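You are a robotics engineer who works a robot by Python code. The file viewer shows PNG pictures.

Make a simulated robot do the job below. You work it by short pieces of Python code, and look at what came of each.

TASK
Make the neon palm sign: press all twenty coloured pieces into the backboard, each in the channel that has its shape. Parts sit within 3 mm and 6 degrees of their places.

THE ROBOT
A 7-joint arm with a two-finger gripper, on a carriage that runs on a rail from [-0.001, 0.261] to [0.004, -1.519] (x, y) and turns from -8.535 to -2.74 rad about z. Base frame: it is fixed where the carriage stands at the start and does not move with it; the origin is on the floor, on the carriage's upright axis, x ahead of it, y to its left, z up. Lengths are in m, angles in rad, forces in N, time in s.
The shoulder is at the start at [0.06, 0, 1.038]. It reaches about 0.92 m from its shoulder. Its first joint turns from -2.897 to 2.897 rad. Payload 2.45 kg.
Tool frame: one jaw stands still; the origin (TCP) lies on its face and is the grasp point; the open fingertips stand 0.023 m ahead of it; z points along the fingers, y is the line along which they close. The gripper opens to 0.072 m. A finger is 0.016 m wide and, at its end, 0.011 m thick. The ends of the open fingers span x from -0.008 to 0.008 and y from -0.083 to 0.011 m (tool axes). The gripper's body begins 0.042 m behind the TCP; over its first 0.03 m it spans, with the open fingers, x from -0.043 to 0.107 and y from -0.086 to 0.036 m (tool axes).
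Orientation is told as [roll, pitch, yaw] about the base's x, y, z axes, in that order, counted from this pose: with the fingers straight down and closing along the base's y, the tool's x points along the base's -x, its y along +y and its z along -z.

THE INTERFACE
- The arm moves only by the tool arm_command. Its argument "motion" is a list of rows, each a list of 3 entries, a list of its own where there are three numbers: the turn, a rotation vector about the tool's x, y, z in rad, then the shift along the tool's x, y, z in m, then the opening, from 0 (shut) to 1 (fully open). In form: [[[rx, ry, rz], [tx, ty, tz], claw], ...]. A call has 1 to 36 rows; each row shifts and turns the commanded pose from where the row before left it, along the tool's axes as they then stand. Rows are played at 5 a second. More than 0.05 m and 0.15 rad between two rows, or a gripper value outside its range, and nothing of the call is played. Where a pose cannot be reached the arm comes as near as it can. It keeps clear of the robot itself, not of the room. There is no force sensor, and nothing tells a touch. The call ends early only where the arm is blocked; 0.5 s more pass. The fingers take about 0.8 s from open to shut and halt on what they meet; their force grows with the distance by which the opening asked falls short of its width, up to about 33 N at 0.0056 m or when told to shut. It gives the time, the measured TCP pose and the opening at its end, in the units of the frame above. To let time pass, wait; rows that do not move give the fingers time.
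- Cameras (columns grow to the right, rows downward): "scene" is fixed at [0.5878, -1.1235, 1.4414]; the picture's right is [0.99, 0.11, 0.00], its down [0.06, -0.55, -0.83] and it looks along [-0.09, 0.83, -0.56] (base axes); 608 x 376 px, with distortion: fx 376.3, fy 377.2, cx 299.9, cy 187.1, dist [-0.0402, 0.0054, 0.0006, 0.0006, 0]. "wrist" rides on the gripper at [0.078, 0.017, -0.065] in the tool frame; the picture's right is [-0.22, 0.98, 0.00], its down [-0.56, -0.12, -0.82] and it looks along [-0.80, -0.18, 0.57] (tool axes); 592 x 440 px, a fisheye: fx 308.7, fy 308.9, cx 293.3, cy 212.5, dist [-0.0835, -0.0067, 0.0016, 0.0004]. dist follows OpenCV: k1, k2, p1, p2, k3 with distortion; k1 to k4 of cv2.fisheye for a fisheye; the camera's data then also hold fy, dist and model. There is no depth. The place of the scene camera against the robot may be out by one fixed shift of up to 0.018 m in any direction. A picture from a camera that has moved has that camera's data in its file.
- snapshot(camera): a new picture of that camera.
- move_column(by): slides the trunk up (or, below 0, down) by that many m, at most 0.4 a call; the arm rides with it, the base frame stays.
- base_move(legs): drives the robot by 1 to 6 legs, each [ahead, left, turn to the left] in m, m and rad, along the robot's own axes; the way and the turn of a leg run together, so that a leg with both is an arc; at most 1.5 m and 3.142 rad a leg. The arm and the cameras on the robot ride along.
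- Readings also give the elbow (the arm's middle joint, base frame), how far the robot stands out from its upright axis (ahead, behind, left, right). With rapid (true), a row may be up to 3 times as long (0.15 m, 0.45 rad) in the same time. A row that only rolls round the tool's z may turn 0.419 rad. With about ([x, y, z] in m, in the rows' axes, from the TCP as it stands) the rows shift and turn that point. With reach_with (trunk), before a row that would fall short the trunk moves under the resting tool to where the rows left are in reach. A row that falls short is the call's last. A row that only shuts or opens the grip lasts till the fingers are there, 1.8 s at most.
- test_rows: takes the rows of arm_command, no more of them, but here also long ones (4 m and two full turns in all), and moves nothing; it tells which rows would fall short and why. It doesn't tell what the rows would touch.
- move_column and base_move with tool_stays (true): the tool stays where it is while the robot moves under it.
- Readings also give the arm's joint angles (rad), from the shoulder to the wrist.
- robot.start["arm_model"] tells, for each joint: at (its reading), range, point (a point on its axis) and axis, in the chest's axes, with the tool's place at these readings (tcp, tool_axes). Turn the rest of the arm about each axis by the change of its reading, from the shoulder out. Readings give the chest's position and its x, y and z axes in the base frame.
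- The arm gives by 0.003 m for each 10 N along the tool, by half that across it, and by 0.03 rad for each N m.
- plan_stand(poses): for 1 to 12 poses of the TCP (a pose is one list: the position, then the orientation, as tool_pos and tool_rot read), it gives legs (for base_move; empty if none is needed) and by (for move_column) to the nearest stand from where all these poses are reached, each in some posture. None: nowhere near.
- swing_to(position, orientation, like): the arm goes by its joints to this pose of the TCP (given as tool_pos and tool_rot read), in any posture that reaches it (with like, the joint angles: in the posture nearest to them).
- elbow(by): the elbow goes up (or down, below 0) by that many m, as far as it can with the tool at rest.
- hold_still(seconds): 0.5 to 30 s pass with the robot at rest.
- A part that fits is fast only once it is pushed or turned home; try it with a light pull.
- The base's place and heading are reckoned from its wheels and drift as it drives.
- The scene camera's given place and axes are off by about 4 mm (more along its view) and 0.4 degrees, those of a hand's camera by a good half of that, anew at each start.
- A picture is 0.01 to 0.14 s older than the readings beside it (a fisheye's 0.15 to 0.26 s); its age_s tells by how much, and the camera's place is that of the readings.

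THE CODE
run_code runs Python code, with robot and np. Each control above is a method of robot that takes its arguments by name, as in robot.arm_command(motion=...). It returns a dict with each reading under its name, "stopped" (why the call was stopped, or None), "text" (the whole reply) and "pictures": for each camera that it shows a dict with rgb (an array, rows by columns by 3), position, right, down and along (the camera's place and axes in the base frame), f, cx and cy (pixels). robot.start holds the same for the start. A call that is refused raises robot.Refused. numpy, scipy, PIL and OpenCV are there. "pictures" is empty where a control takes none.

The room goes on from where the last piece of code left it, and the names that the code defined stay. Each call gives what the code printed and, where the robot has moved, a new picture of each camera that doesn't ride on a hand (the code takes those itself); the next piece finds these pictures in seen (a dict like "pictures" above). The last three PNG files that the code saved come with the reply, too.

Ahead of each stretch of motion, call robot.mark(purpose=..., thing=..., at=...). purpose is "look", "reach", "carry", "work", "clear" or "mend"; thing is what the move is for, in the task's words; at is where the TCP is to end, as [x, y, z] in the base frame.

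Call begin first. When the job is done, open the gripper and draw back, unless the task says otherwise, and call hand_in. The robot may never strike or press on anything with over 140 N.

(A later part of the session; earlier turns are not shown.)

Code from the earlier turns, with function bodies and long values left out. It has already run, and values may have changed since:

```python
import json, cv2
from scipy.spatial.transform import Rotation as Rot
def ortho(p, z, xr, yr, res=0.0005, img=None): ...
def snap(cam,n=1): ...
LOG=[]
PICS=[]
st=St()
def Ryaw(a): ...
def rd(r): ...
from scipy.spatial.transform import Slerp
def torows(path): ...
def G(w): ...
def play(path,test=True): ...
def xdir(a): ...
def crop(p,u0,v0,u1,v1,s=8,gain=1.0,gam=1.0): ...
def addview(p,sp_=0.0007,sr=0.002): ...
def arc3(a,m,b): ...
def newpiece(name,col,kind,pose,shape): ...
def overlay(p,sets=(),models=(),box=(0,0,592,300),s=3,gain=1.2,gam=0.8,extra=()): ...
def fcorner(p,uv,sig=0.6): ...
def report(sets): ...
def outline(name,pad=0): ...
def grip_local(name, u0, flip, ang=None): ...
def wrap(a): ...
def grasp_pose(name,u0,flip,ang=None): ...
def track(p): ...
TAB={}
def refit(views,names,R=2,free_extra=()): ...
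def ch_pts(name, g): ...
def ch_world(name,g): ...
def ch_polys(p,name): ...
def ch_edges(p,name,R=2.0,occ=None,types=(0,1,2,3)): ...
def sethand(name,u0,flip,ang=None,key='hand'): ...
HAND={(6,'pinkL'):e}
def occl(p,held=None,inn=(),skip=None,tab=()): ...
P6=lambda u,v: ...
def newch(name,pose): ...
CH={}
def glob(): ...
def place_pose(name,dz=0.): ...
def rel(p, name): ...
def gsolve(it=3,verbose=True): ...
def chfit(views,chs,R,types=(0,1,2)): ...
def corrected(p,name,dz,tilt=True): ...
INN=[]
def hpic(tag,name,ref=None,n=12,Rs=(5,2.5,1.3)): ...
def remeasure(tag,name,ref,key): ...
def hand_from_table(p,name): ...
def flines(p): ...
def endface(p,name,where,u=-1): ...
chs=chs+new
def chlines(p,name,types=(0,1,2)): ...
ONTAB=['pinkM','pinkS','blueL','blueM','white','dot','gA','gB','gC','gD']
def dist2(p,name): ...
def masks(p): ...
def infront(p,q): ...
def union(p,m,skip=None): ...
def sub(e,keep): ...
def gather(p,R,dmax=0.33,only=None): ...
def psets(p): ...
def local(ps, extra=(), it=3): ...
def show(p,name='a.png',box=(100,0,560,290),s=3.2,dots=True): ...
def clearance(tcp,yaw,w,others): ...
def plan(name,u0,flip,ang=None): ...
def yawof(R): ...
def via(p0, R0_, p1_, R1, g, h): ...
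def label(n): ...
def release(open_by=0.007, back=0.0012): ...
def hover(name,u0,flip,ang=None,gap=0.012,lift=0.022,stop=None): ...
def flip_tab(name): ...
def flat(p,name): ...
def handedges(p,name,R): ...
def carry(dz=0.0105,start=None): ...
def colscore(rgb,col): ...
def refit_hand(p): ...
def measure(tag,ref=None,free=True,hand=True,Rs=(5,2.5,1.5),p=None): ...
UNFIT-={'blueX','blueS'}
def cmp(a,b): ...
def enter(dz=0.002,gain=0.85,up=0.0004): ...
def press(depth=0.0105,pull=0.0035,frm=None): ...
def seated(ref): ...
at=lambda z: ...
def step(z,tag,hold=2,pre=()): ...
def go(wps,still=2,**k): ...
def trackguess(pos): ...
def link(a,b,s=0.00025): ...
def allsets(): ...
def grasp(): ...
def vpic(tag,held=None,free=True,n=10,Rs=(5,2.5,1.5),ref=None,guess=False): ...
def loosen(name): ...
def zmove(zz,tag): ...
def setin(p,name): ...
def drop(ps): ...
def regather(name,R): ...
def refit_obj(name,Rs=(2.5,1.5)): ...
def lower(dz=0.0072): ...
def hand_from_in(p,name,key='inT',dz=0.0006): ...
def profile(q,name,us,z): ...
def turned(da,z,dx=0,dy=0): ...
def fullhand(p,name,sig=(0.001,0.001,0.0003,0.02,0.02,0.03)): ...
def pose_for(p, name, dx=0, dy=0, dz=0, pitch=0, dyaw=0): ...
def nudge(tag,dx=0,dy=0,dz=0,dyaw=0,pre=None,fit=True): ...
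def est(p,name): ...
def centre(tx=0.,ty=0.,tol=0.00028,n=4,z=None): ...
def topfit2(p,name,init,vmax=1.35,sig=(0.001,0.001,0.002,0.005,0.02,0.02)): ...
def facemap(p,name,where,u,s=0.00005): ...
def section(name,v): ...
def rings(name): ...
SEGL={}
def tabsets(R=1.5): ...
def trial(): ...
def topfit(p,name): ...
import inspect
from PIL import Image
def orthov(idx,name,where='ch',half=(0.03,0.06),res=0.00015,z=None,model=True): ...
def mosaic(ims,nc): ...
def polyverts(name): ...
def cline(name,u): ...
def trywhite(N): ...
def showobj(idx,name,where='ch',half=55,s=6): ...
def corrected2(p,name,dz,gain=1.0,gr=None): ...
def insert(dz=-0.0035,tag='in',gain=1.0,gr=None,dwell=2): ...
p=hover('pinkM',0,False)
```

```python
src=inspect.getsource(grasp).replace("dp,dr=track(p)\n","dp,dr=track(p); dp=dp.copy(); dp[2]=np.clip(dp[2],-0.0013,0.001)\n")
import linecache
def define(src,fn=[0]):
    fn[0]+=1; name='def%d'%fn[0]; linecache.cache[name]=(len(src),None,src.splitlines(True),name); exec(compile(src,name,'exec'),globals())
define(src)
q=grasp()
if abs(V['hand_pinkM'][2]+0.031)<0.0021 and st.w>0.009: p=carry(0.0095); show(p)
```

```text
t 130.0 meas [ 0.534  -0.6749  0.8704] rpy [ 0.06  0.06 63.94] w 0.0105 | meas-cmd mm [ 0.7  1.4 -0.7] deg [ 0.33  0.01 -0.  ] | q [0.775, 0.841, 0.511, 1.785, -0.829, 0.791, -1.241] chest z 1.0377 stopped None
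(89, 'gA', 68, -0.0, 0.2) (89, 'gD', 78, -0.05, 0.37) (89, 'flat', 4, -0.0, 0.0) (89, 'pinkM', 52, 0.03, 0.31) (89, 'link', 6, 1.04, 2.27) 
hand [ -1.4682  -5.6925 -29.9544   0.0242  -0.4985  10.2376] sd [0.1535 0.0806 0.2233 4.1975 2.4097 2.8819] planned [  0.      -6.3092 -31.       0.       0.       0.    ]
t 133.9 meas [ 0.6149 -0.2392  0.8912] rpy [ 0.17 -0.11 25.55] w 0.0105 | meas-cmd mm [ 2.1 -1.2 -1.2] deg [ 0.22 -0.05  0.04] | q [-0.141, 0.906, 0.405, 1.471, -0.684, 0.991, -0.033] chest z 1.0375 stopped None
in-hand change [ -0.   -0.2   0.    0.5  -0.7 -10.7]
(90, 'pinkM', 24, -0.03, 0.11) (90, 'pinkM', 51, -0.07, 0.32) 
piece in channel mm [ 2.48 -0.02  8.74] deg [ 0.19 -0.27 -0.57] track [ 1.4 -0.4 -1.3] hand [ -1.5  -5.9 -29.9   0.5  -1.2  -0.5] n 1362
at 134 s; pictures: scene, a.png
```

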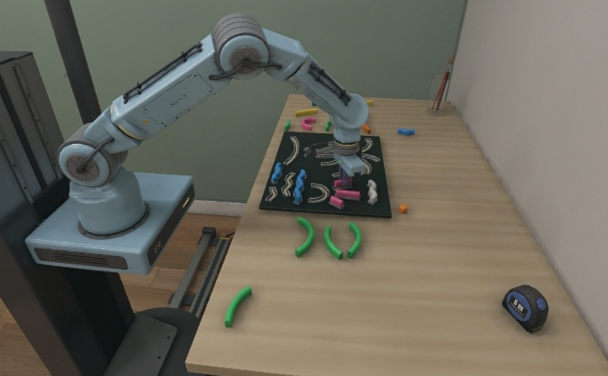

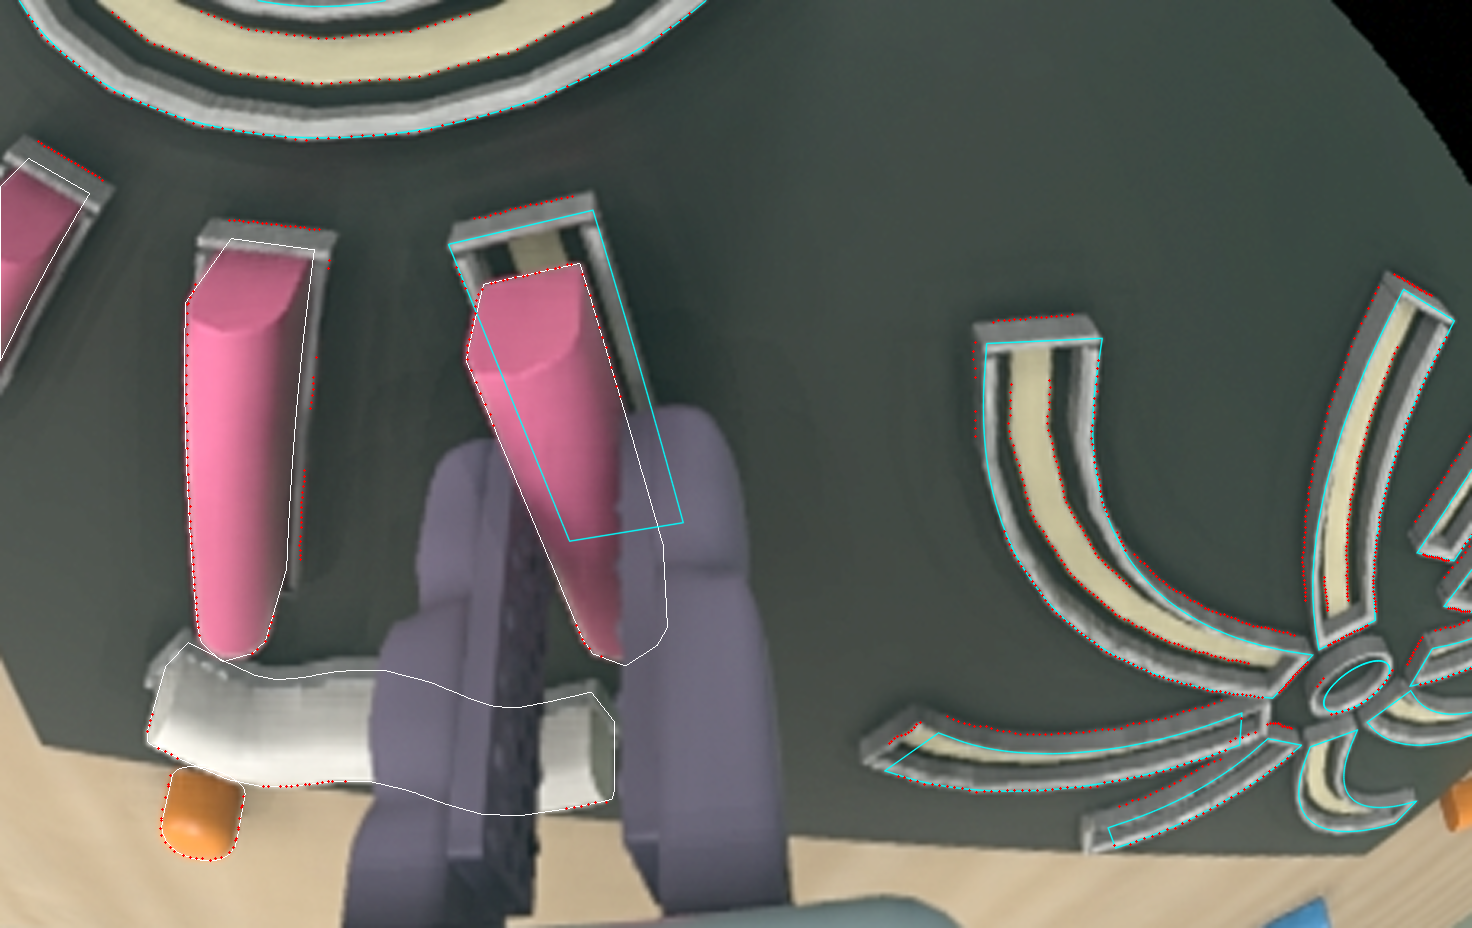

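```python
def lower(dz=0.0070,gain=0.8,gr=None):
    name=st.cur['name']; p=st.cur['pl']; t,R=corrected2(p,name,dz,gain,gr)
    sl=Slerp([0,1],Rot.from_matrix(np.array([st.R,R]))); big=Rot.from_matrix(st.R.T@R).magnitude()>0.04; path=[]
    if big: m=(st.p+t)/2; m[2]=t[2]+0.75*(st.p[2]-t[2]); path.append((m,sl(0.55).as_matrix(),0.))
    play(path+[((t+np.array([0,0,0.4*(st.p[2]-t[2])])),R,0.)]+[(t,R,0.)]*3)
    return measure('low',ref=p,Rs=(4,2.2,1.5))
p=lower(0.0068,0.78)
```

```text
t 134.8 meas [ 0.613  -0.2391  0.8897] rpy [-0.23  0.   26.07] w 0.0105 | meas-cmd mm [ 1.9 -0.4 -0.7] deg [ 0.04 -0.25  0.11] | q [-0.147, 0.902, 0.401, 1.482, -0.691, 0.986, -0.03] chest z 1.0375 stopped None
in-hand change [ 0.  -0.  -0.  -1.   0.   0.5]
(91, 'pinkM', 22, -0.06, 0.12) (91, 'pinkM', 52, -0.04, 0.31) 
piece in channel mm [-0.09  0.12  7.59] deg [-0.34 -0.09 -0.07] track [ 0.6 -0.4 -0.5] hand [ -1.5  -5.9 -29.9  -0.5  -1.2   0.1] n 1346
at 135 s; pictures: scene
```

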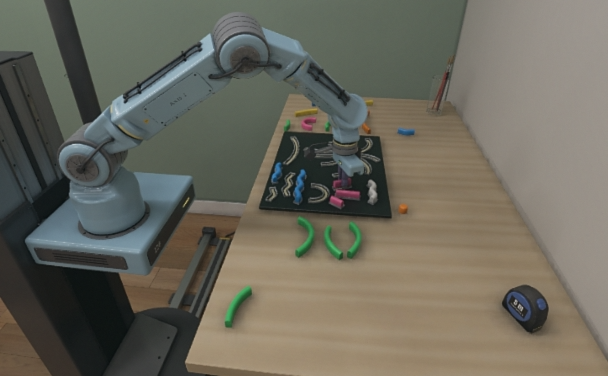

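```python
def pulltest(p,amt=0.0032):
    name=st.cur['name']; z=rel(p,name)[0][2]/1e3; q=zmove([z+amt],'pull'); z2=rel(q,name)[0][2]/1e3
    print('ROSE %.2f mm'%((z2-z)*1e3),'-> FAST' if z2-z<0.00045 else '-> LOOSE'); return q,z2-z<0.00045
p=insert(dz=-0.004,gain=0.7,gr=0.5); topfit(p,'pinkM')
if rel(p,'pinkM')[0][2]<2.0: p,ok=pulltest(p)
```

```text
t 136.1 meas [ 0.6114 -0.2389  0.8843] rpy [-0.23 -0.11 26.18] w 0.0105 | meas-cmd mm [ 0.1 -0.   5.4] deg [-0.04 -0.47  0.18] | q [-0.15, 0.911, 0.396, 1.485, -0.691, 0.97, -0.023] chest z 1.0377 stopped None
(92, 'pinkM', 42, 0.01, 0.19) 
piece in channel mm [-0.62  0.53  1.23] deg [-0.26 -0.17  0.03] track [-0.2 -0.2  4.7] hand [ -1.5  -5.9 -29.9  -0.5  -1.2   0.1] n 1385
92 in_pinkM [-0.78  0.49  1.12 -4.62 -6.48 -3.53] sd [ 0.7  0.3  0.7  5.  12.3  5.5] n 18 res 0.01 0.17
        +end z 1.3 -end z 1.0  +end y 0.40 -end y 0.57
t 136.9 meas [ 0.6127 -0.2395  0.888 ] rpy [-0.23 -0.06 26.24] w 0.0105 | meas-cmd mm [ 1.4 -0.6  0.7] deg [-0.07 -0.42  0.24] | q [-0.148, 0.902, 0.398, 1.487, -0.688, 0.976, -0.028] chest z 1.0375 stopped None
(93, 'pinkM', 22, 0.03, 0.1) 
piece in channel mm [-0.77  0.76  5.14] deg [-0.3  -0.32  0.04] track [-0.5 -0.1  0.2] hand [ -1.5  -5.9 -29.9  -0.5  -1.2   0.1] n 1351
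ROSE 3.91 mm -> LOOSE
at 137 s; pictures: scene
```

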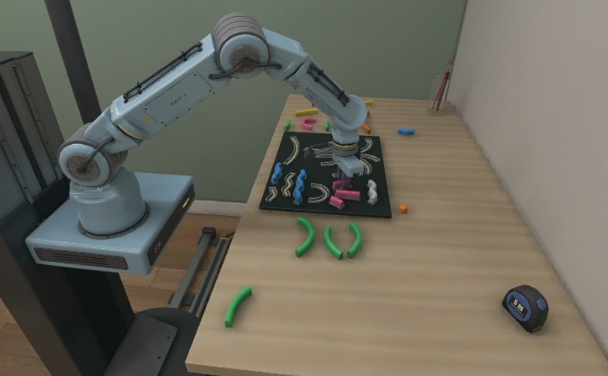

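```python
def insert(dz=-0.0092,tag='in',gain=1.0,gr=None,dwell=2):
    name=st.cur['name']; p=st.cur['pl']; t,R=corrected2(p,name,0.,gain,gr); st.seat=t.copy(); st.Rs=R
    robot.mark(purpose='work',thing=label(name),at=place_pose(name,0.001)[0].round(4).tolist())
    z0=st.p[2]-t[2]; zz=([max(0.0078,z0-0.002)] if z0>0.0085 else [])+[min(z0,0.0064),0.0035,0.0]+([dz/2] if dz<-0.005 else [])+[dz]
    play([(t+[0,0,z],R,0.) for z in zz+[dz]*dwell])
    return measure(tag,ref=p,free=False,hand=False,Rs=(3,1.5))
st.cur['pl']=p
# the last picture was free of load, so it gives the present tracking error
p=insert(dz=-0.0092,gain=0.9,gr=0.3); topfit(p,'pinkM')
```

```text
t 138.4 meas [ 0.6118 -0.239   0.8831] rpy [-0.34  0.17 26.07] w 0.0105 | meas-cmd mm [-0.6  0.2 10.1] deg [-0.31 -0.38  0.08] | q [-0.152, 0.916, 0.393, 1.477, -0.689, 0.976, -0.028] chest z 1.0371 stopped None
(94, 'pinkM', 21, 0.07, 0.13) 
piece in channel mm [-0.27 -0.35  0.73] deg [-0.34 -0.04 -0.03] track [-0.6 -0.4 10. ] hand [ -1.5  -5.9 -29.9  -0.5  -1.2   0.1] n 1483
94 in_pinkM [-0.57 -0.41  0.64 -6.36 -6.26 -4.12] sd [ 0.7  0.3  0.7  5.  12.5  5.7] n 18 res 0.01 0.25
        +end z 0.8 -end z 0.5  +end y -0.51 -end y -0.31
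at 138 s; pictures: scene
```

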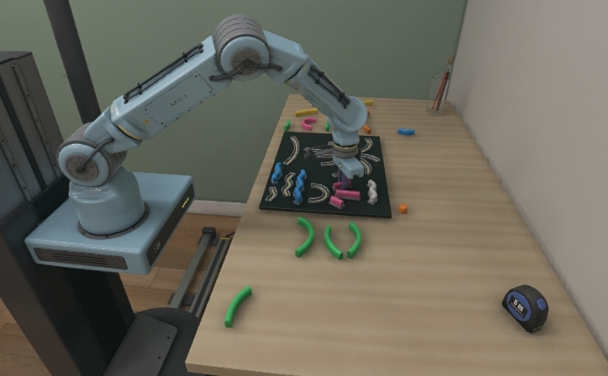

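```python
z=rel(p,'pinkM')[0][2]/1e3
p2=zmove([-0.003,z+0.001,z+0.0025],'pull')
```

```text
t 139.5 meas [ 0.6119 -0.2401  0.8857] rpy [-0.17  0.17 26.18] w 0.0105 | meas-cmd mm [-0.5 -0.9  0.3] deg [-0.16 -0.31  0.2 ] | q [-0.148, 0.908, 0.396, 1.48, -0.684, 0.984, -0.037] chest z 1.0362 stopped None
(95, 'pinkM', 20, 0.03, 0.1) 
piece in channel mm [-0.48 -0.4   4.07] deg [-0.13  0.13  0.02] track [-0.6 -0.6  1. ] hand [ -1.5  -5.9 -29.9  -0.5  -1.2   0.1] n 1332
at 140 s; pictures: scene
```

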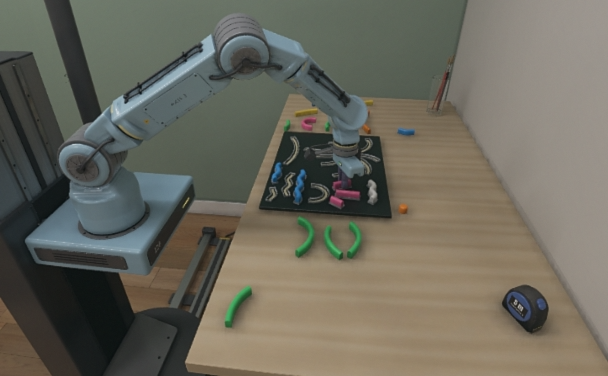

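```python
name='pinkM'; robot.mark(purpose='mend',thing=label(name),at=place_pose(name,0.001)[0].round(4).tolist())
t,R=corrected2(p2,name,0.0070,0.7,0.3)
go([(st.p+[0,0,0.006],None,None,0.012),(t+[0,0,0.024],R,None,0.02),(t+[0,0,0.024],R,None,0.02),(t,R,None,0.012)],blend=1.0)
p=measure('low',ref=p2,Rs=(4,2.2,1.5))
```

```text
t 141.0 meas [ 0.6116 -0.2381  0.8877] rpy [-0.17  0.17 26.18] w 0.0105 | meas-cmd mm [-1.   0.8 -0.7] deg [-0.21 -0.29  0.2 ] | q [-0.154, 0.904, 0.393, 1.482, -0.679, 0.983, -0.035] chest z 1.0362 stopped None
in-hand change [-0.5  0.  -0.   1.8 -0.1 -4.9]
(96, 'pinkM', 45, -0.03, 0.13) (96, 'pinkM', 50, -0.0, 0.31) 
piece in channel mm [-1.16  1.49  5.04] deg [-0.05  0.15 -0.27] track [-1.7  0.7 -1. ] hand [ -2.   -5.9 -30.    1.2  -1.3  -4.8] n 1440
at 141 s; pictures: scene
```

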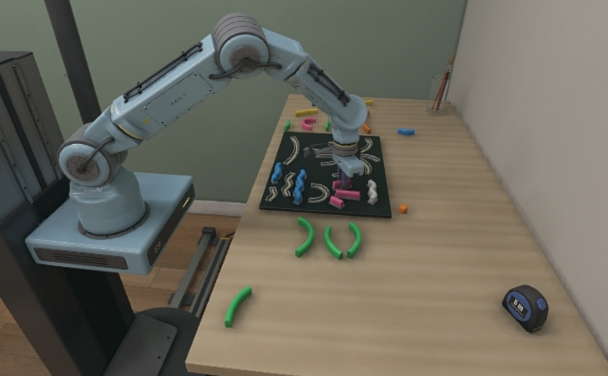

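```python
t,R=corrected2(p,name,0.0072,0.65,0.5)
play([(st.p+[0,0,0.002],st.R,0.)]+[(t,R,0.)]*3); p=measure('low',ref=p,Rs=(4,2.2,1.5))
```

```text
t 141.9 meas [ 0.612  -0.2394  0.8909] rpy [-0.17  0.17 26.18] w 0.0105 | meas-cmd mm [-1.6  0.1  0.4] deg [-0.26 -0.24  0.07] | q [-0.15, 0.901, 0.393, 1.478, -0.679, 0.99, -0.044] chest z 1.0362 stopped None
in-hand change [0.5 0.  0.  0.1 0.3 4. ]
(97, 'pinkM', 20, -0.05, 0.11) (97, 'pinkM', 52, -0.1, 0.34) 
piece in channel mm [-0.27 -0.23  8.1 ] deg [-0.04  0.1  -0.01] track [-1.7 -0.1 -0.1] hand [ -1.5  -5.9 -29.9   1.3  -1.   -0.8] n 1357
at 142 s; pictures: scene
```

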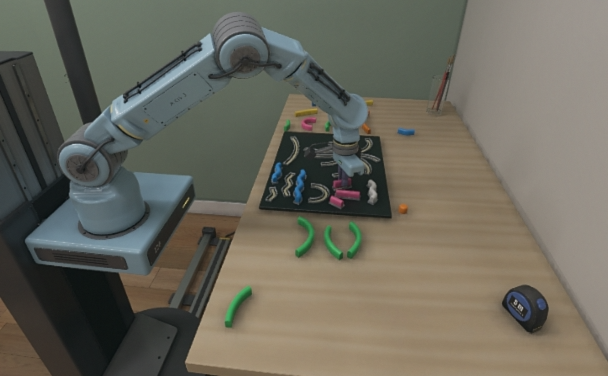

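```python
def insert(dz=-0.004,tag='in',gain=1.0,gr=None,dwell=2,off=(0,0)):
    name=st.cur['name']; p=st.cur['pl']; t,R=corrected2(p,name,0.,gain,gr); t=t+rz(V['ch_'+name][2])@[off[0]/1e3,off[1]/1e3,0]; st.seat=t.copy(); st.Rs=R
    robot.mark(purpose='work',thing=label(name),at=place_pose(name,0.001)[0].round(4).tolist())
    z0=st.p[2]-t[2]; zz=([max(0.0078,z0-0.002)] if z0>0.0085 else [])+[min(z0,0.0064),0.0035,0.0]+([dz/2] if dz<-0.005 else [])+[dz]
    play([(t+[0,0,z],R,0.) for z in zz+[dz]*dwell])
    return measure(tag,ref=p,free=False,hand=False,Rs=(3,1.5))
p=insert(dz=-0.004,gain=0.0,gr=0.0,off=(0,0.3)); topfit(p,'pinkM')
```

```text
t 143.2 meas [ 0.6131 -0.2381  0.8832] rpy [ 0.17  0.11 26.18] w 0.0105 | meas-cmd mm [-0.4  1.1  4.8] deg [ 0.07 -0.14  0.07] | q [-0.152, 0.916, 0.391, 1.475, -0.675, 0.977, -0.04] chest z 1.0381 stopped None
(98, 'pinkM', 23, 0.05, 0.12) 
piece in channel mm [0.25 0.24 1.19] deg [ 0.01  0.08 -0.04] track [-1.3  0.2  5.1] hand [ -1.5  -5.9 -29.9   1.3  -1.   -0.8] n 1479
98 in_pinkM [-0.03  0.22  1.15 -0.15 -3.8  -3.07] sd [ 0.7  0.3  0.8  5.  12.6  5.9] n 17 res 0.01 0.22
        +end z 1.2 -end z 1.1  +end y 0.14 -end y 0.29
at 143 s; pictures: scene
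```

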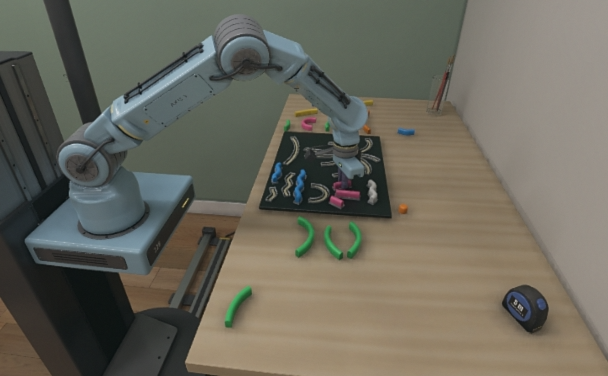

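```python
p=zmove([-0.0092],'press'); topfit(p,'pinkM')
```

```text
t 143.9 meas [ 0.6131 -0.2381  0.8832] rpy [ 0.17  0.   26.18] w 0.0105 | meas-cmd mm [-0.4  1.1 10. ] deg [ 0.12 -0.24  0.07] | q [-0.152, 0.916, 0.391, 1.473, -0.675, 0.977, -0.04] chest z 1.0375 stopped None
(99, 'pinkM', 23, 0.0, 0.1) 
piece in channel mm [0.25 0.29 1.17] deg [ 0.21 -0.   -0.06] track [-1.3  0.1 10.3] hand [ -1.5  -5.9 -29.9   1.3  -1.   -0.8] n 1474
99 press_pinkM [ 0.07  0.24  1.08  3.54 -4.   -4.17] sd [ 0.7  0.3  0.7  5.  12.4  5.4] n 18 res -0.0 0.2
        +end z 1.2 -end z 1.0  +end y 0.14 -end y 0.34
at 144 s; pictures: scene
```

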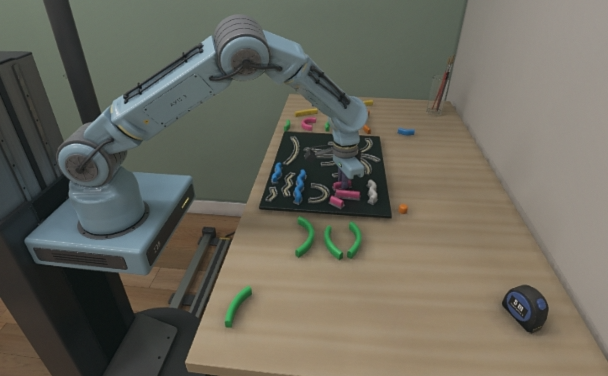

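```python
z=rel(p,'pinkM')[0][2]/1e3
p2=zmove([-0.003,z,z+0.0013],'pull')
```

```text
t 145.0 meas [ 0.6128 -0.2384  0.8834] rpy [ 0.23  0.11 26.18] w 0.0105 | meas-cmd mm [-0.7  0.8 -1.5] deg [ 0.12 -0.11  0.07] | q [-0.15, 0.911, 0.391, 1.48, -0.672, 0.974, -0.04] chest z 1.0355 stopped None
(100, 'pinkM', 22, -0.01, 0.12) 
piece in channel mm [-0.21  0.15  1.38] deg [ 0.29  0.07 -0.08] track [-1.6 -0.2 -1.2] hand [ -1.5  -5.9 -29.9   1.3  -1.   -0.8] n 1335
at 145 s; pictures: scene
```

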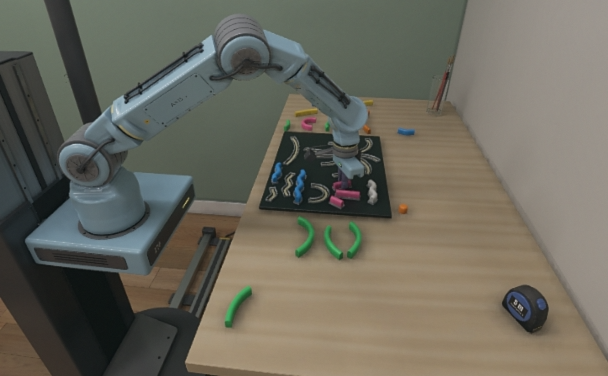

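```python
for i in (98,99,100): topfit(PICS[i],'pinkM')
def diffim(i,j,box=(150,20,480,260),s=2.4):
    a=PICS[i]['rgb'].astype(float); b=PICS[j]['rgb'].astype(float); d=np.clip(128+4*(b-a),0,255).astype(np.uint8)[box[1]:box[3],box[0]:box[2]]
    return cv2.resize(d,None,fx=s,fy=s,interpolation=cv2.INTER_CUBIC)
Image.fromarray(mosaic([diffim(98,99),diffim(99,100),diffim(85,86),diffim(86,87),diffim(42,43),diffim(43,44)],2)).save('a.png')
```

```text
98 in_pinkM [-0.03  0.22  1.15 -0.15 -3.8  -3.07] sd [ 0.7  0.3  0.8  5.  12.6  5.9] n 17 res 0.01 0.22
        +end z 1.2 -end z 1.1  +end y 0.14 -end y 0.29
99 press_pinkM [ 0.07  0.24  1.08  3.54 -4.   -4.17] sd [ 0.7  0.3  0.7  5.  12.4  5.4] n 18 res -0.0 0.2
        +end z 1.2 -end z 1.0  +end y 0.14 -end y 0.34
100 pull_pinkM [-0.47  0.11  1.34  4.66 -3.41 -3.86] sd [ 0.7  0.3  0.8  5.  12.6  5.5] n 18 res -0.04 0.35
        +end z 1.4 -end z 1.3  +end y 0.02 -end y 0.20
at 145 s; pictures: a.png
```

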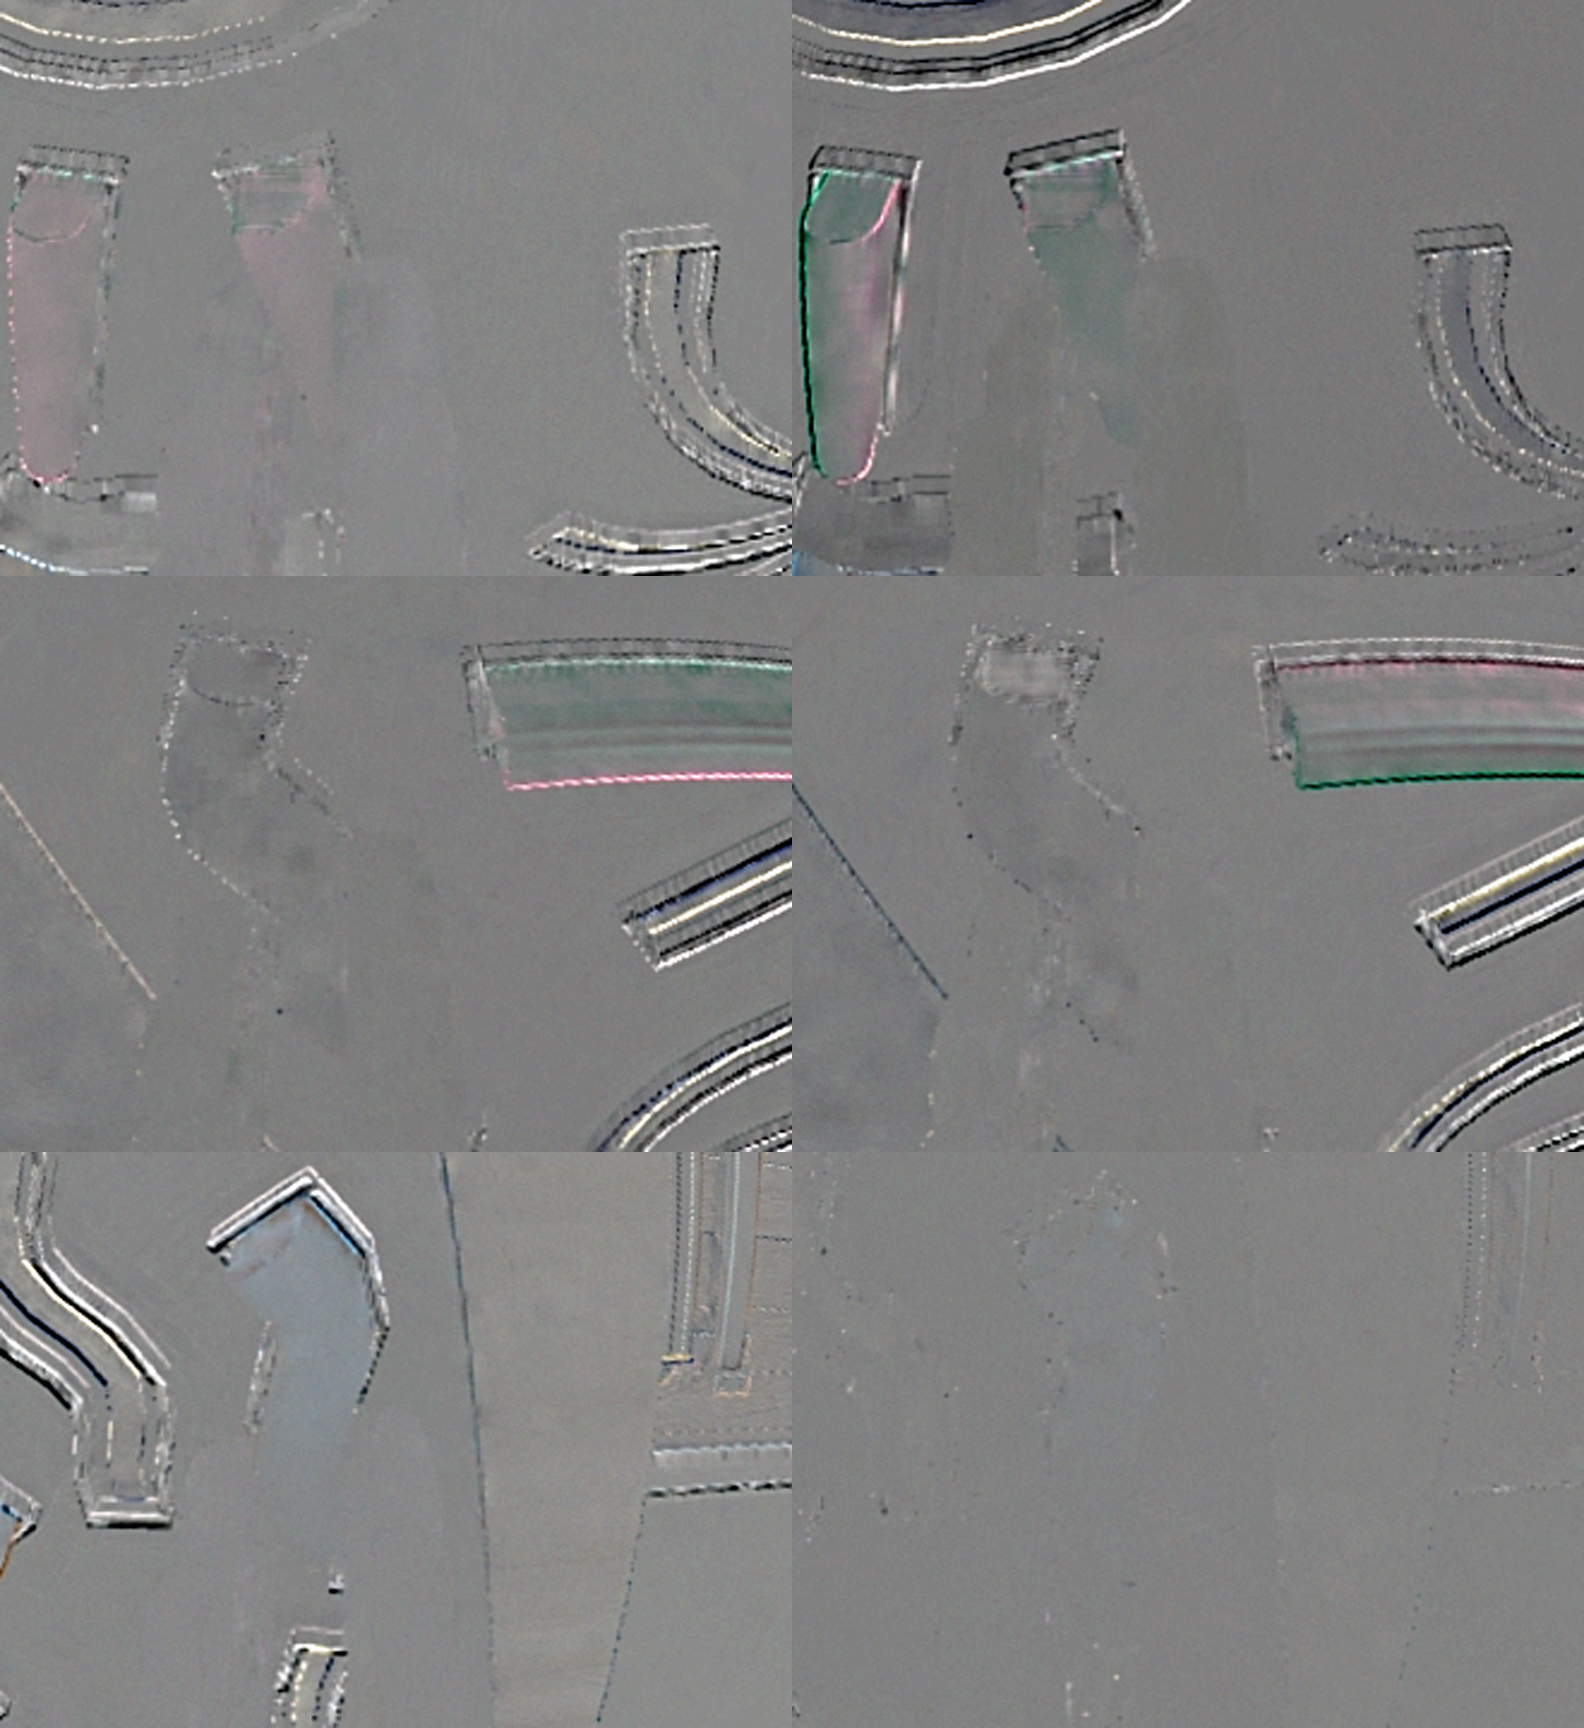

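```python
p3=zmove([-0.002,-0.006],'press'); topfit(p3,'pinkM')
```

```text
t 145.9 meas [ 0.6127 -0.2384  0.8834] rpy [ 0.23  0.   26.18] w 0.0105 | meas-cmd mm [-0.8  0.8  7. ] deg [ 0.17 -0.21  0.07] | q [-0.152, 0.913, 0.389, 1.478, -0.672, 0.972, -0.038] chest z 1.0363 stopped None
(101, 'pinkM', 22, -0.02, 0.12) 
piece in channel mm [-0.2   0.14  1.35] deg [ 0.22 -0.05 -0.08] track [-1.7 -0.2  7.2] hand [ -1.5  -5.9 -29.9   1.3  -1.   -0.8] n 1333
101 press_pinkM [-0.39  0.06  1.21  3.61 -4.18 -4.47] sd [ 0.7  0.3  0.7  5.  12.2  5.7] n 18 res -0.06 0.34
        +end z 1.3 -end z 1.1  +end y -0.05 -end y 0.17
at 146 s; pictures: scene
```

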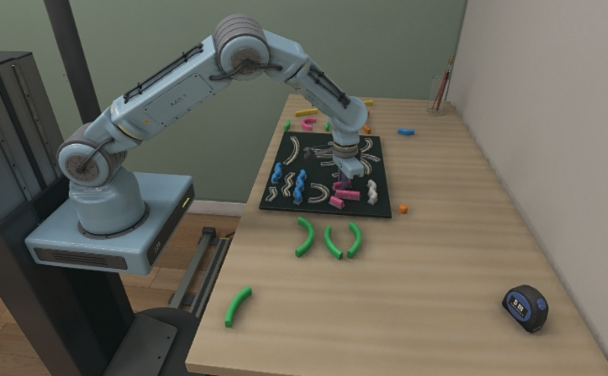

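```python
setin(p3,'pinkM'); drop((93,94,95,96,99,100)); release(open_by=0.007)
print(INN,ONTAB,UNFIT,chs)
for n in ['F1','F2','F3','F4','F5','F6','F7','T1','T2','isl','sun','gA','gB','gC','gD','dot']:
    print(n,KIND[n],V['sh_'+n].round(4),V.get('ch_'+n),V.get('tab_'+n),[k[0] for k in CH if k[1]==n and CH[k]][-8:],[k[0] for k in TAB if k[1]==n and TAB[k]])
print(V['dotr'],SEGL)
```

```text
t 147.4 meas [ 0.6127 -0.2403  0.897 ] rpy [ 0.23  0.   26.18] w 0.0188 | meas-cmd mm [-0.2 -2.2 -0.8] deg [ 0.17 -0.21  0.07] | q [-0.15, 0.888, 0.393, 1.478, -0.668, 0.998, -0.054] chest z 1.0364 stopped None
['pinkL', 'pinkS', 'blueM', 'blueL', 'white', 'pinkM'] ['dot', 'gA', 'gB', 'gC', 'gD'] {'F6', 'F5', 'F7', 'dotch', 'F2', 'isl', 'F1', 'F3', 'T2', 'T1', 'F4'} ['pinkL', 'pinkM', 'pinkS', 'blueL', 'sun', 'blueX', 'blueM', 'blueS', 'white', 'dot', 'F1', 'F2', 'F3', 'F4', 'F5', 'F6', 'F7', 'T1', 'T2', 'isl']
F1 arc [ 0.0902 -0.4298 -0.0941  0.0403  0.0046] [ 0.5914 -0.1096 -2.5119] [0.5 0.5 0. ] [84, 85, 90, 91, 92, 97, 98, 101] []
F2 arc [ 0.1283 -0.6576 -0.1317  0.0412  0.0394] [ 0.6336 -0.1446 -1.9763] [0.5 0.5 0. ] [84, 85, 90, 91, 92, 97, 98, 101] []
F3 arc [ 0.0869 -0.5822 -0.1039 -0.0488 -0.0019] [ 0.6877 -0.1163 -1.2569] [0.5 0.5 0. ] [84, 85, 90, 91, 92, 97, 98, 101] []
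F4 arc [ 0.0562 -0.39   -0.0684  0.0392 -0.0006] [ 0.6948 -0.0601 -0.373 ] [0.5 0.5 0. ] [7, 13, 90, 91, 92, 97, 98, 101] []
F5 arc [ 0.1135  0.6715  0.0903 -0.0012 -0.0029] [0.6963 0.01   1.2139] [0.5 0.5 0. ] [98] []
F6 arc [ 0.136   0.9174  0.0522  0.0025 -0.0006] [0.6385 0.0421 2.0844] [0.5 0.5 0. ] [] []
F7 arc [ 0.071   0.4664  0.0951 -0.022  -0.0009] [0.6037 0.001  2.4137] [0.5 0.5 0. ] [90, 91, 92, 97, 98, 101] []
T1 arc [ 0.1191 -0.2426 -0.0501  0.0245 -0.0023] [ 0.5412 -0.0437  3.1105] [0.5 0.5 0. ] [41, 90, 91, 92, 97, 98, 101] []
T2 arc [ 0.0959 -0.1716 -0.0571 -0.0022  0.0034] [ 0.5431 -0.0751 -3.0827] [0.5 0.5 0. ] [84, 85, 90, 91, 92, 97, 98, 101] []
isl arc [ 0.1832 -0.461  -0.0193  0.0078  0.0038] [ 0.4623 -0.0488 -1.5813] [0.5 0.5 0. ] [41, 44, 45, 46, 47, 56] []
sun arc [ 0.1251 -1.7436 -0.0044  0.0105 -0.0038] [ 0.5718 -0.2831 -1.5692] [0.47 0.18 0.  ] [84, 85, 90, 91, 92, 97, 98, 101] []
gA arc [ 0.1412 -0.9303  0.1987  0.0827 -0.0311] None [ 0.5471 -0.4521 -1.5565] [] [17, 18, 19, 20, 30, 2, 3, 4, 6, 16, 35, 38, 81, 82, 88, 89]
gB arc [ 0.1022  0.6023 -0.1298 -0.0581  0.0125] None [ 0.5877 -0.4713 -1.2001] [] [17, 18, 19, 20, 30, 2, 3, 4, 16, 35, 38, 81, 82, 88]
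gC arc [ 0.1157 -0.6608  0.1322  0.1176 -0.0268] None [ 0.6569 -0.4528 -1.6415] [] [17, 18, 19, 20, 30, 3, 4, 6, 16, 35, 38, 81, 82, 90, 91, 92, 97, 98, 101]
gD arc [ 0.0903  0.4539 -0.0744 -0.015  -0.0004] None [ 0.4192 -0.6681 -1.7962] [] [2, 3, 16, 33, 34, 88, 89]
dot dot [0.0108 0.014  0.0196] [ 0.6383 -0.0527  0.    ] [ 0.7746 -0.3184  0.    ] [90, 91, 92, 97, 98, 101] [6, 35, 38, 73, 83, 84, 85, 90, 91, 92, 97, 98, 101]
[0.0045] {}
at 147 s; pictures: scene
```

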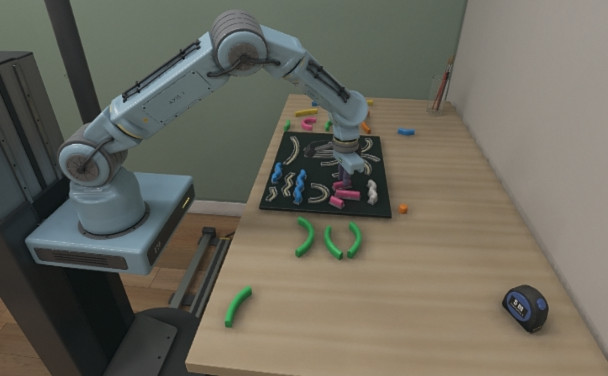

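```python
def orthob(p_,xr=(0.53,0.76),yr=(-0.22,0.13),res=0.00042,names=None,z=0.0053,gain=1.5):
    im=np.ascontiguousarray(ortho(asview(p_),V['zb'][0]+z,xr,yr,res)); im=np.clip(255*(im/255.*gain)**0.8,0,255).astype(np.uint8)
    for n in (names if names is not None else chs):
        if KIND[n]=='dot': a=np.linspace(0,2*np.pi,60); O=np.c_[np.cos(a),np.sin(a),0*a]*(V['sh_'+n][0]+0.0029)
        else: O=outline(n,V['cs'][2]-V['sec'][0]/2)
        X=place2(O,V['ch_'+n],0); uv=np.c_[(yr[1]-X[:,1])/res,(xr[1]-X[:,0])/res]
        cv2.polylines(im,[np.round(uv*16).astype(np.int32)],True,(255,0,0),1,cv2.LINE_AA,4)
    return im
print([(p_['idx'],p_['tag']) for p_ in PICS[:9]])
sc=snap('scene',12)
Image.fromarray(mosaic([orthob(PICS[90]),orthob(PICS[6]),orthob(PICS[7]),orthob(PICS[83])],2)).save('a.png')
```

```text
[(0, 'start'), (1, 's1_start'), (2, 'way1'), (3, 'hover_pinkL'), (4, 'pregrasp_pinkL'), (5, 'gripped_pinkL'), (6, 'way_pinkL'), (7, 'hover_ch_pinkL'), (8, 'low_pinkL')]
at 147 s; pictures: a.png
```

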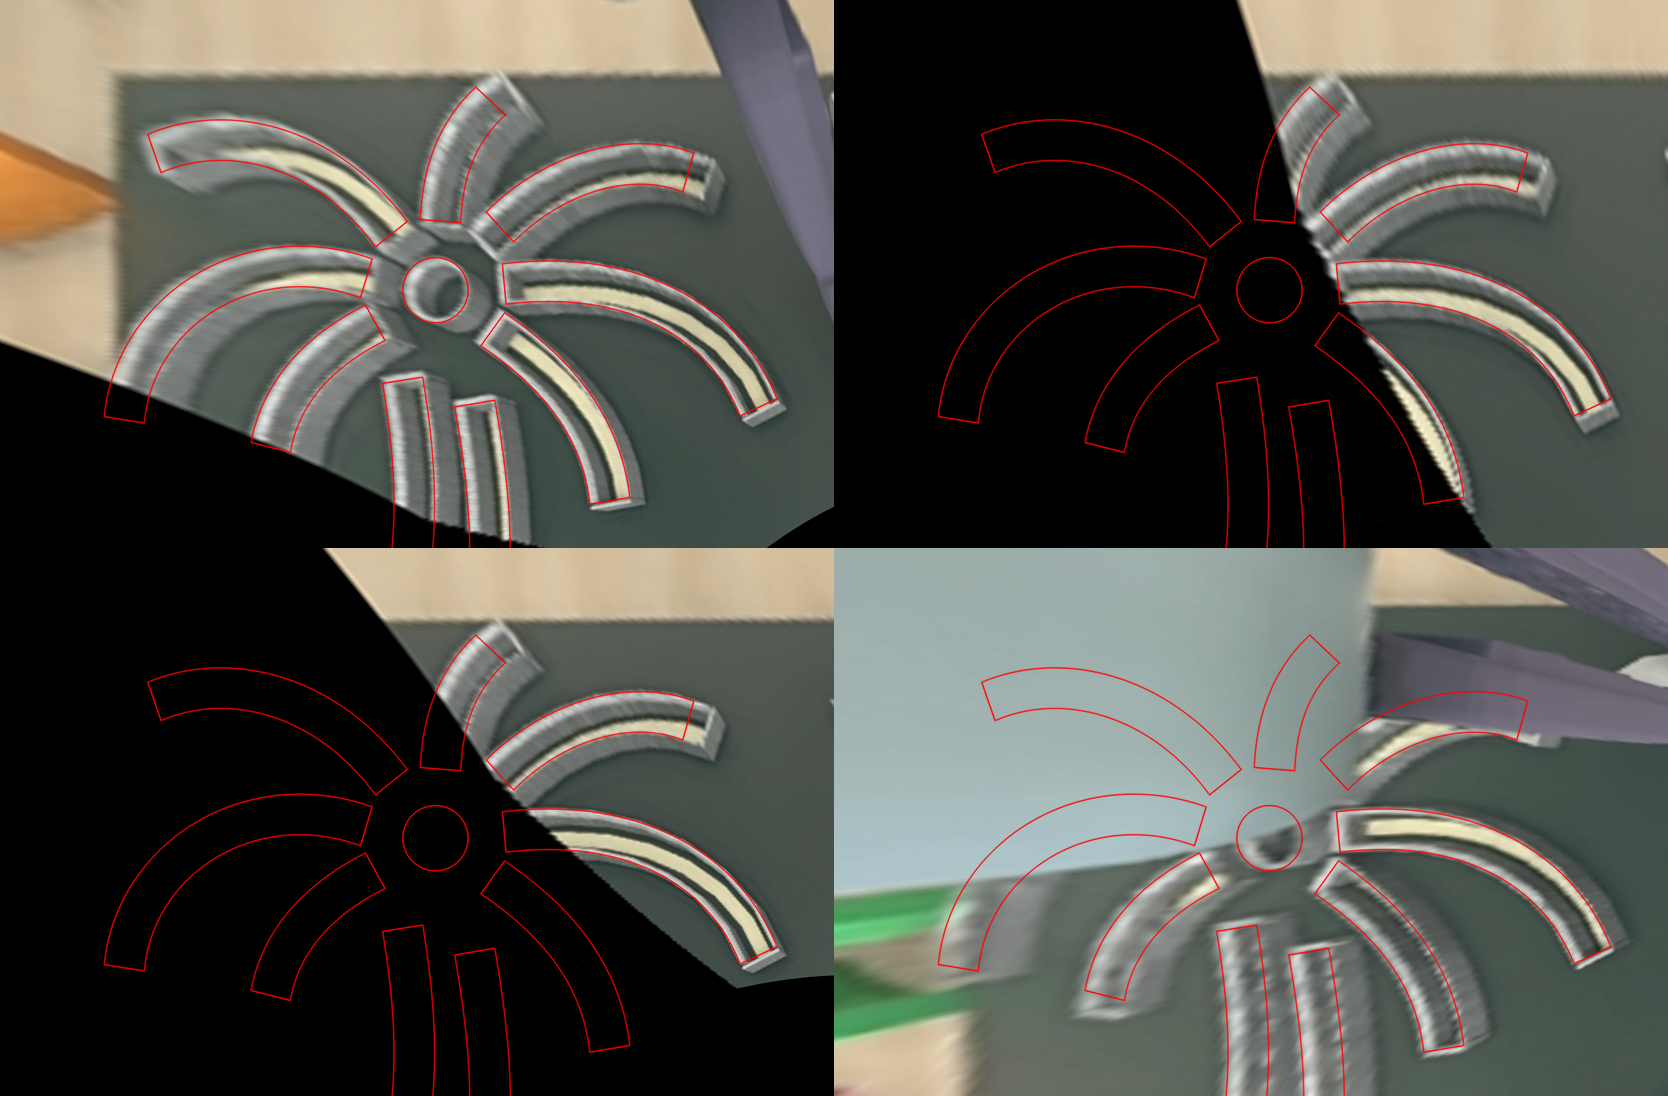

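```python
def endpt(name,u,key='ch'):
    c,t=cline(name,np.array([u])); q=V[key+'_'+name]; return place2(np.c_[c,[0]],q,0)[0][:2], q[2]+np.arctan2(t[0,1],t[0,0])
def merge(piece,chn,rev=True):
    e0,a0=endpt(chn,-1); e1,_=endpt(chn,1); m,_=endpt(chn,0.)
    s=V['sh_'+piece].copy(); tp=V['tab_'+piece].copy()
    if rev: s[[1,3]]*=-1; tp[2]=wrap(tp[2]+np.pi)
    pts=np.array([endpt(chn,u)[0] for u in np.linspace(-1,1,21)]); Lold=V['sh_'+chn][0]
    setp('sh_'+chn,s,[0.01,0.2,0.1,0.08,0.03]); setp('tab_'+chn,tp,[0.02,0.02,0.3]); COL[chn]=COL[piece]
    # keep the hub end and the course of the old outline
    uu=-1+np.linspace(0,2,21)*Lold/s[0]; k=uu<=1; c,_=cline(chn,uu[k]); A=c-c.mean(0); B=pts[k]-pts[k].mean(0)
    a=np.arctan2((A[:,0]*B[:,1]-A[:,1]*B[:,0]).sum(),(A*B).sum()); t=pts[k].mean(0)-rz(a)[:2,:2]@c.mean(0); setp('ch_'+chn,[t[0],t[1],a],[0.02,0.02,0.3])
    for p_ in PICS:
        if 'tab' in p_: p_['tab']=tuple(chn if x==piece else x for x in p_['tab'])
    if piece in ONTAB: ONTAB[ONTAB.index(piece)]=chn
    for k in [k for k in TAB if k[1]==piece]:
        old=TAB.pop(k); p_=PICS[k[0]]; p_.setdefault('gm',gripmask(p_)); e=piece_edges(p_,chn,'tab',1.5,union(p_,masks(p_),chn))
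        if e: e['wt']=0.4; TAB[(k[0],chn)]=e
for a,b in (('gA','F6'),('gB','F3'),('gC','F5'),('gD','F1')): merge(a,b)
def fitch(name,idxs,Rs=(3,2.2,1.5,1.5),shape=True):
    for R in Rs:
        for i in idxs:
            p_=PICS[i]; p_.setdefault('gm',gripmask(p_)); CH.pop((i,name),None)
            if infront(p_,V['ch_'+name]):
                e=ch_edges(p_,name,R,union(p_,masks(p_)),(0,1) if R>2.2 else (0,1,2))
                if e: CH[(i,name)]=e
        ss=[e for D in (CH,TAB,HAND) for k,e in D.items() if k[1]==name and e]
        solve(ss,['ch_'+name]+(['sh_'+name] if shape else [])+(['tab_'+name] if any(k[1]==name for k in TAB) else []),3)
    print(name,V['sh_'+name].round(4),V['ch_'+name].round(4),[(k[0],len(e['M']),round(float(e['res']().std()),2)) for k,e in CH.items() if k[1]==name and e])
for n in ('F3','F5','F6'):
    for k in [k for k in CH if k[1]==n]: del CH[k]
V['sh_F4'][0]=0.064; V['ch_F4'][:2]+=0.004*np.array([np.cos(V['ch_F4'][2]),np.sin(V['ch_F4'][2])])
V['sh_F7'][0]=0.076; V['ch_F7'][:2]+=0.002*np.array([np.cos(V['ch_F7'][2]),np.sin(V['ch_F7'][2])])
for n in ('F1','F3','F5','F6','F4','F7','F2','dot'): fitch(n,[6,7,35,83,90,91,97,98],shape=n!='dot')
Image.fromarray(mosaic([orthob(PICS[90]),orthob(PICS[83])],2)).save('a.png')
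```

```text
F1 [ 0.0902 -0.4396 -0.0876  0.0286  0.0094] [ 0.5914 -0.1097 -2.5121] [(41, 146, 0.18), (44, 144, 0.19), (45, 29, 0.2), (56, 17, 0.18), (73, 30, 0.17), (84, 72, 0.16), (85, 75, 0.26), (92, 196, 0.18), (101, 192, 0.13), (83, 76, 0.17), (90, 203, 0.18), (91, 200, 0.2), (97, 199, 0.17), (98, 197, 0.23)]
F3 [ 0.103  -0.6109 -0.1416  0.0621  0.0056] [ 0.6886 -0.12   -1.3062] [(6, 60, 0.1), (7, 101, 0.23), (83, 29, 0.17), (90, 107, 0.21), (91, 102, 0.21), (97, 108, 0.44), (98, 103, 0.26)]
F5 [ 0.1157  0.6752  0.1359 -0.0987 -0.0522] [0.6974 0.0095 1.1992] [(90, 122, 0.23), (91, 121, 0.24), (97, 120, 0.23), (98, 116, 0.25)]
F6 [ 0.1414  0.9306  0.1991 -0.0833 -0.0388] [0.6406 0.0389 2.014 ] [(83, 14, 0.32), (90, 103, 0.22), (91, 105, 0.22), (97, 106, 0.21), (98, 101, 0.24)]
F4 [ 0.0645 -0.4614 -0.0772  0.0612  0.0003] [ 0.6987 -0.0618 -0.4397] [(13, 17, 2.19), (92, 58, 0.32), (101, 60, 1.41), (6, 15, 0.13), (7, 37, 0.35), (90, 75, 0.23), (91, 75, 0.27), (97, 74, 0.22), (98, 75, 0.25)]
F7 [ 0.0776  0.5267  0.1022 -0.0143 -0.0004] [0.6011 0.0031 2.4597] [(92, 65, 0.18), (101, 65, 0.1), (83, 49, 0.14), (90, 64, 0.16), (91, 66, 0.15), (97, 66, 0.08), (98, 64, 0.19)]
F2 [ 0.1283 -0.6573 -0.132   0.0428  0.0359] [ 0.6336 -0.1446 -1.9766] [(13, 222, 0.23), (41, 123, 0.16), (44, 126, 0.17), (45, 83, 0.27), (46, 157, 0.22), (47, 158, 0.18), (56, 172, 0.21), (74, 14, 0.19), (73, 20, 0.29), (75, 53, 0.21), (76, 86, 0.21), (80, 87, 0.22), (84, 151, 0.19), (85, 140, 0.25), (92, 301, 0.27), (101, 299, 0.26), (6, 123, 0.19), (7, 224, 0.25), (83, 158, 0.24), (90, 297, 0.25), (91, 293, 0.27), (97, 294, 0.26), (98, 301, 0.3)]
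dot [0.0108 0.014  0.0196] [ 0.6386 -0.0529  0.    ] [(92, 22, 0.52), (101, 28, 0.22), (90, 28, 0.23), (91, 28, 0.22), (97, 28, 0.16), (98, 26, 0.24)]
at 147 s; pictures: a.png
```

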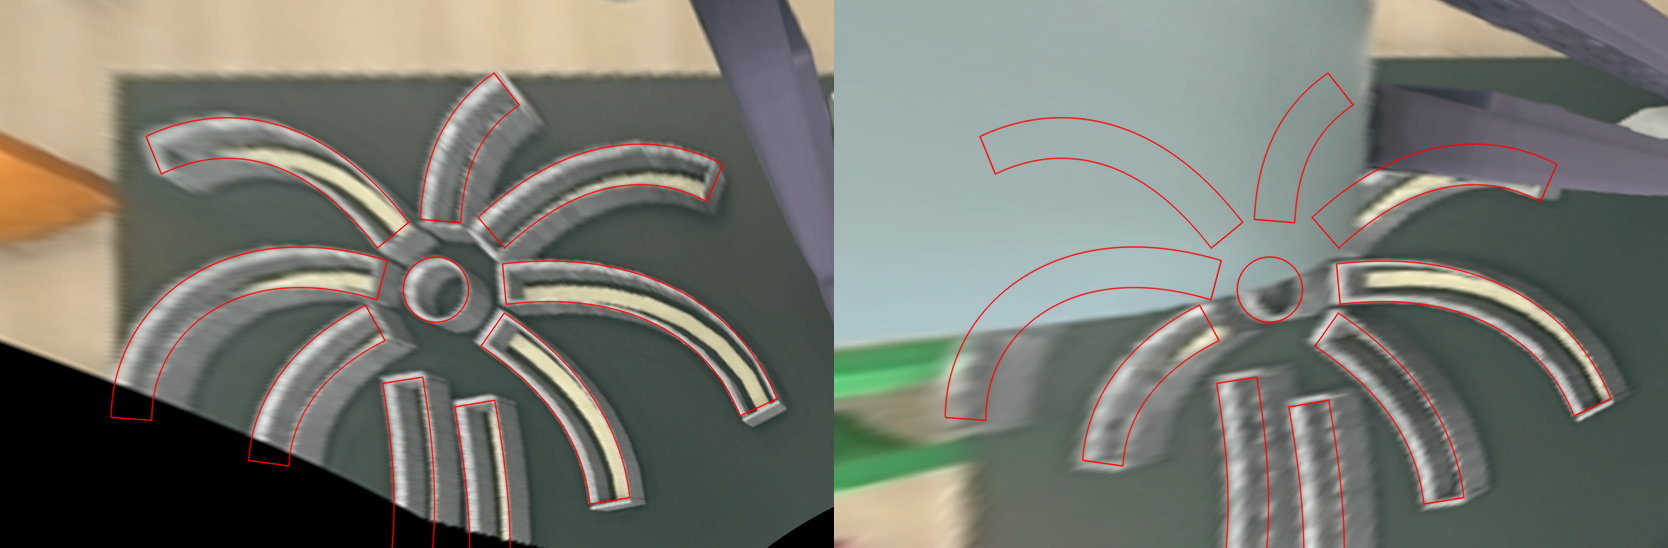

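```python
for k in [k for k in CH if k[1]=='F4' and k[0] in (13,101,92)]+[k for k in CH if k[1]=='F6']: del CH[k]
for ang in (-30,0,26,60,90):
    gp,ga,gw=grasp_pose('dot',0,False,np.radians(ang))
    path=[(gp+[0,0,0.055],Ryaw(ga),0.5),(gp,Ryaw(ga),0.5)]
    t=robot.test_rows(motion=torows(path)); print(ang,gp.round(3),t['text'][:200])
plan('dot',0,False,np.radians(60))
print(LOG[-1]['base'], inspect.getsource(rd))
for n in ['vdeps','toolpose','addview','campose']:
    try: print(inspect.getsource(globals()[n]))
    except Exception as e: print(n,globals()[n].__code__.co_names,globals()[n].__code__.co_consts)
print(V['stand0'],V['stand1'],PRI['stand0'],PRI['stand1'])
```

```text
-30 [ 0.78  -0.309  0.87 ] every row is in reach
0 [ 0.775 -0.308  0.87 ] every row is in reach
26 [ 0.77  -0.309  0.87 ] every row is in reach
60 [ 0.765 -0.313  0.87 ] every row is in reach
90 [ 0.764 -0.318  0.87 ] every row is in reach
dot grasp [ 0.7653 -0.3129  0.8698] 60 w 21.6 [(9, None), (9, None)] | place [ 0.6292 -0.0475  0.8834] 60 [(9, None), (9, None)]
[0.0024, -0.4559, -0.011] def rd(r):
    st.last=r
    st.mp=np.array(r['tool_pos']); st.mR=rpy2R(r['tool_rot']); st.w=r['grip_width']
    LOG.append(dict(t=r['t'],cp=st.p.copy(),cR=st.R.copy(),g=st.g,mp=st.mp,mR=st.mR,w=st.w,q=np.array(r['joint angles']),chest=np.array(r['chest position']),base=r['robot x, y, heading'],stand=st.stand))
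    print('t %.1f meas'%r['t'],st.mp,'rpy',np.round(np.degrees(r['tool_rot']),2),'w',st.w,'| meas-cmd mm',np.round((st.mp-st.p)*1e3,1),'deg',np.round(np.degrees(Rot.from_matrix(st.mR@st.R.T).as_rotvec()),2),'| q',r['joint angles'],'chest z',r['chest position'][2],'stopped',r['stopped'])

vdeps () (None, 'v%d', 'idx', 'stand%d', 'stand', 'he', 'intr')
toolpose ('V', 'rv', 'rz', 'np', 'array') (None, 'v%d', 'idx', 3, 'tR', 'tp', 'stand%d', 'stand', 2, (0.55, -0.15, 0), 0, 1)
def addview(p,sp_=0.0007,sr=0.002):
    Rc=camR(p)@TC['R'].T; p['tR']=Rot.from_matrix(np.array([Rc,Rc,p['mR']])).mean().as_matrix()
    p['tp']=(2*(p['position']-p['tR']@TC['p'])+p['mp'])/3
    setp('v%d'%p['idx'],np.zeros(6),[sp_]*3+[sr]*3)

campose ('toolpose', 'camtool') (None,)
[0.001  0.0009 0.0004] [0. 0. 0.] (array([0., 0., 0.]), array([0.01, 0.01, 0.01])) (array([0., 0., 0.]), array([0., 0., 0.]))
at 147 s; pictures: scene
```

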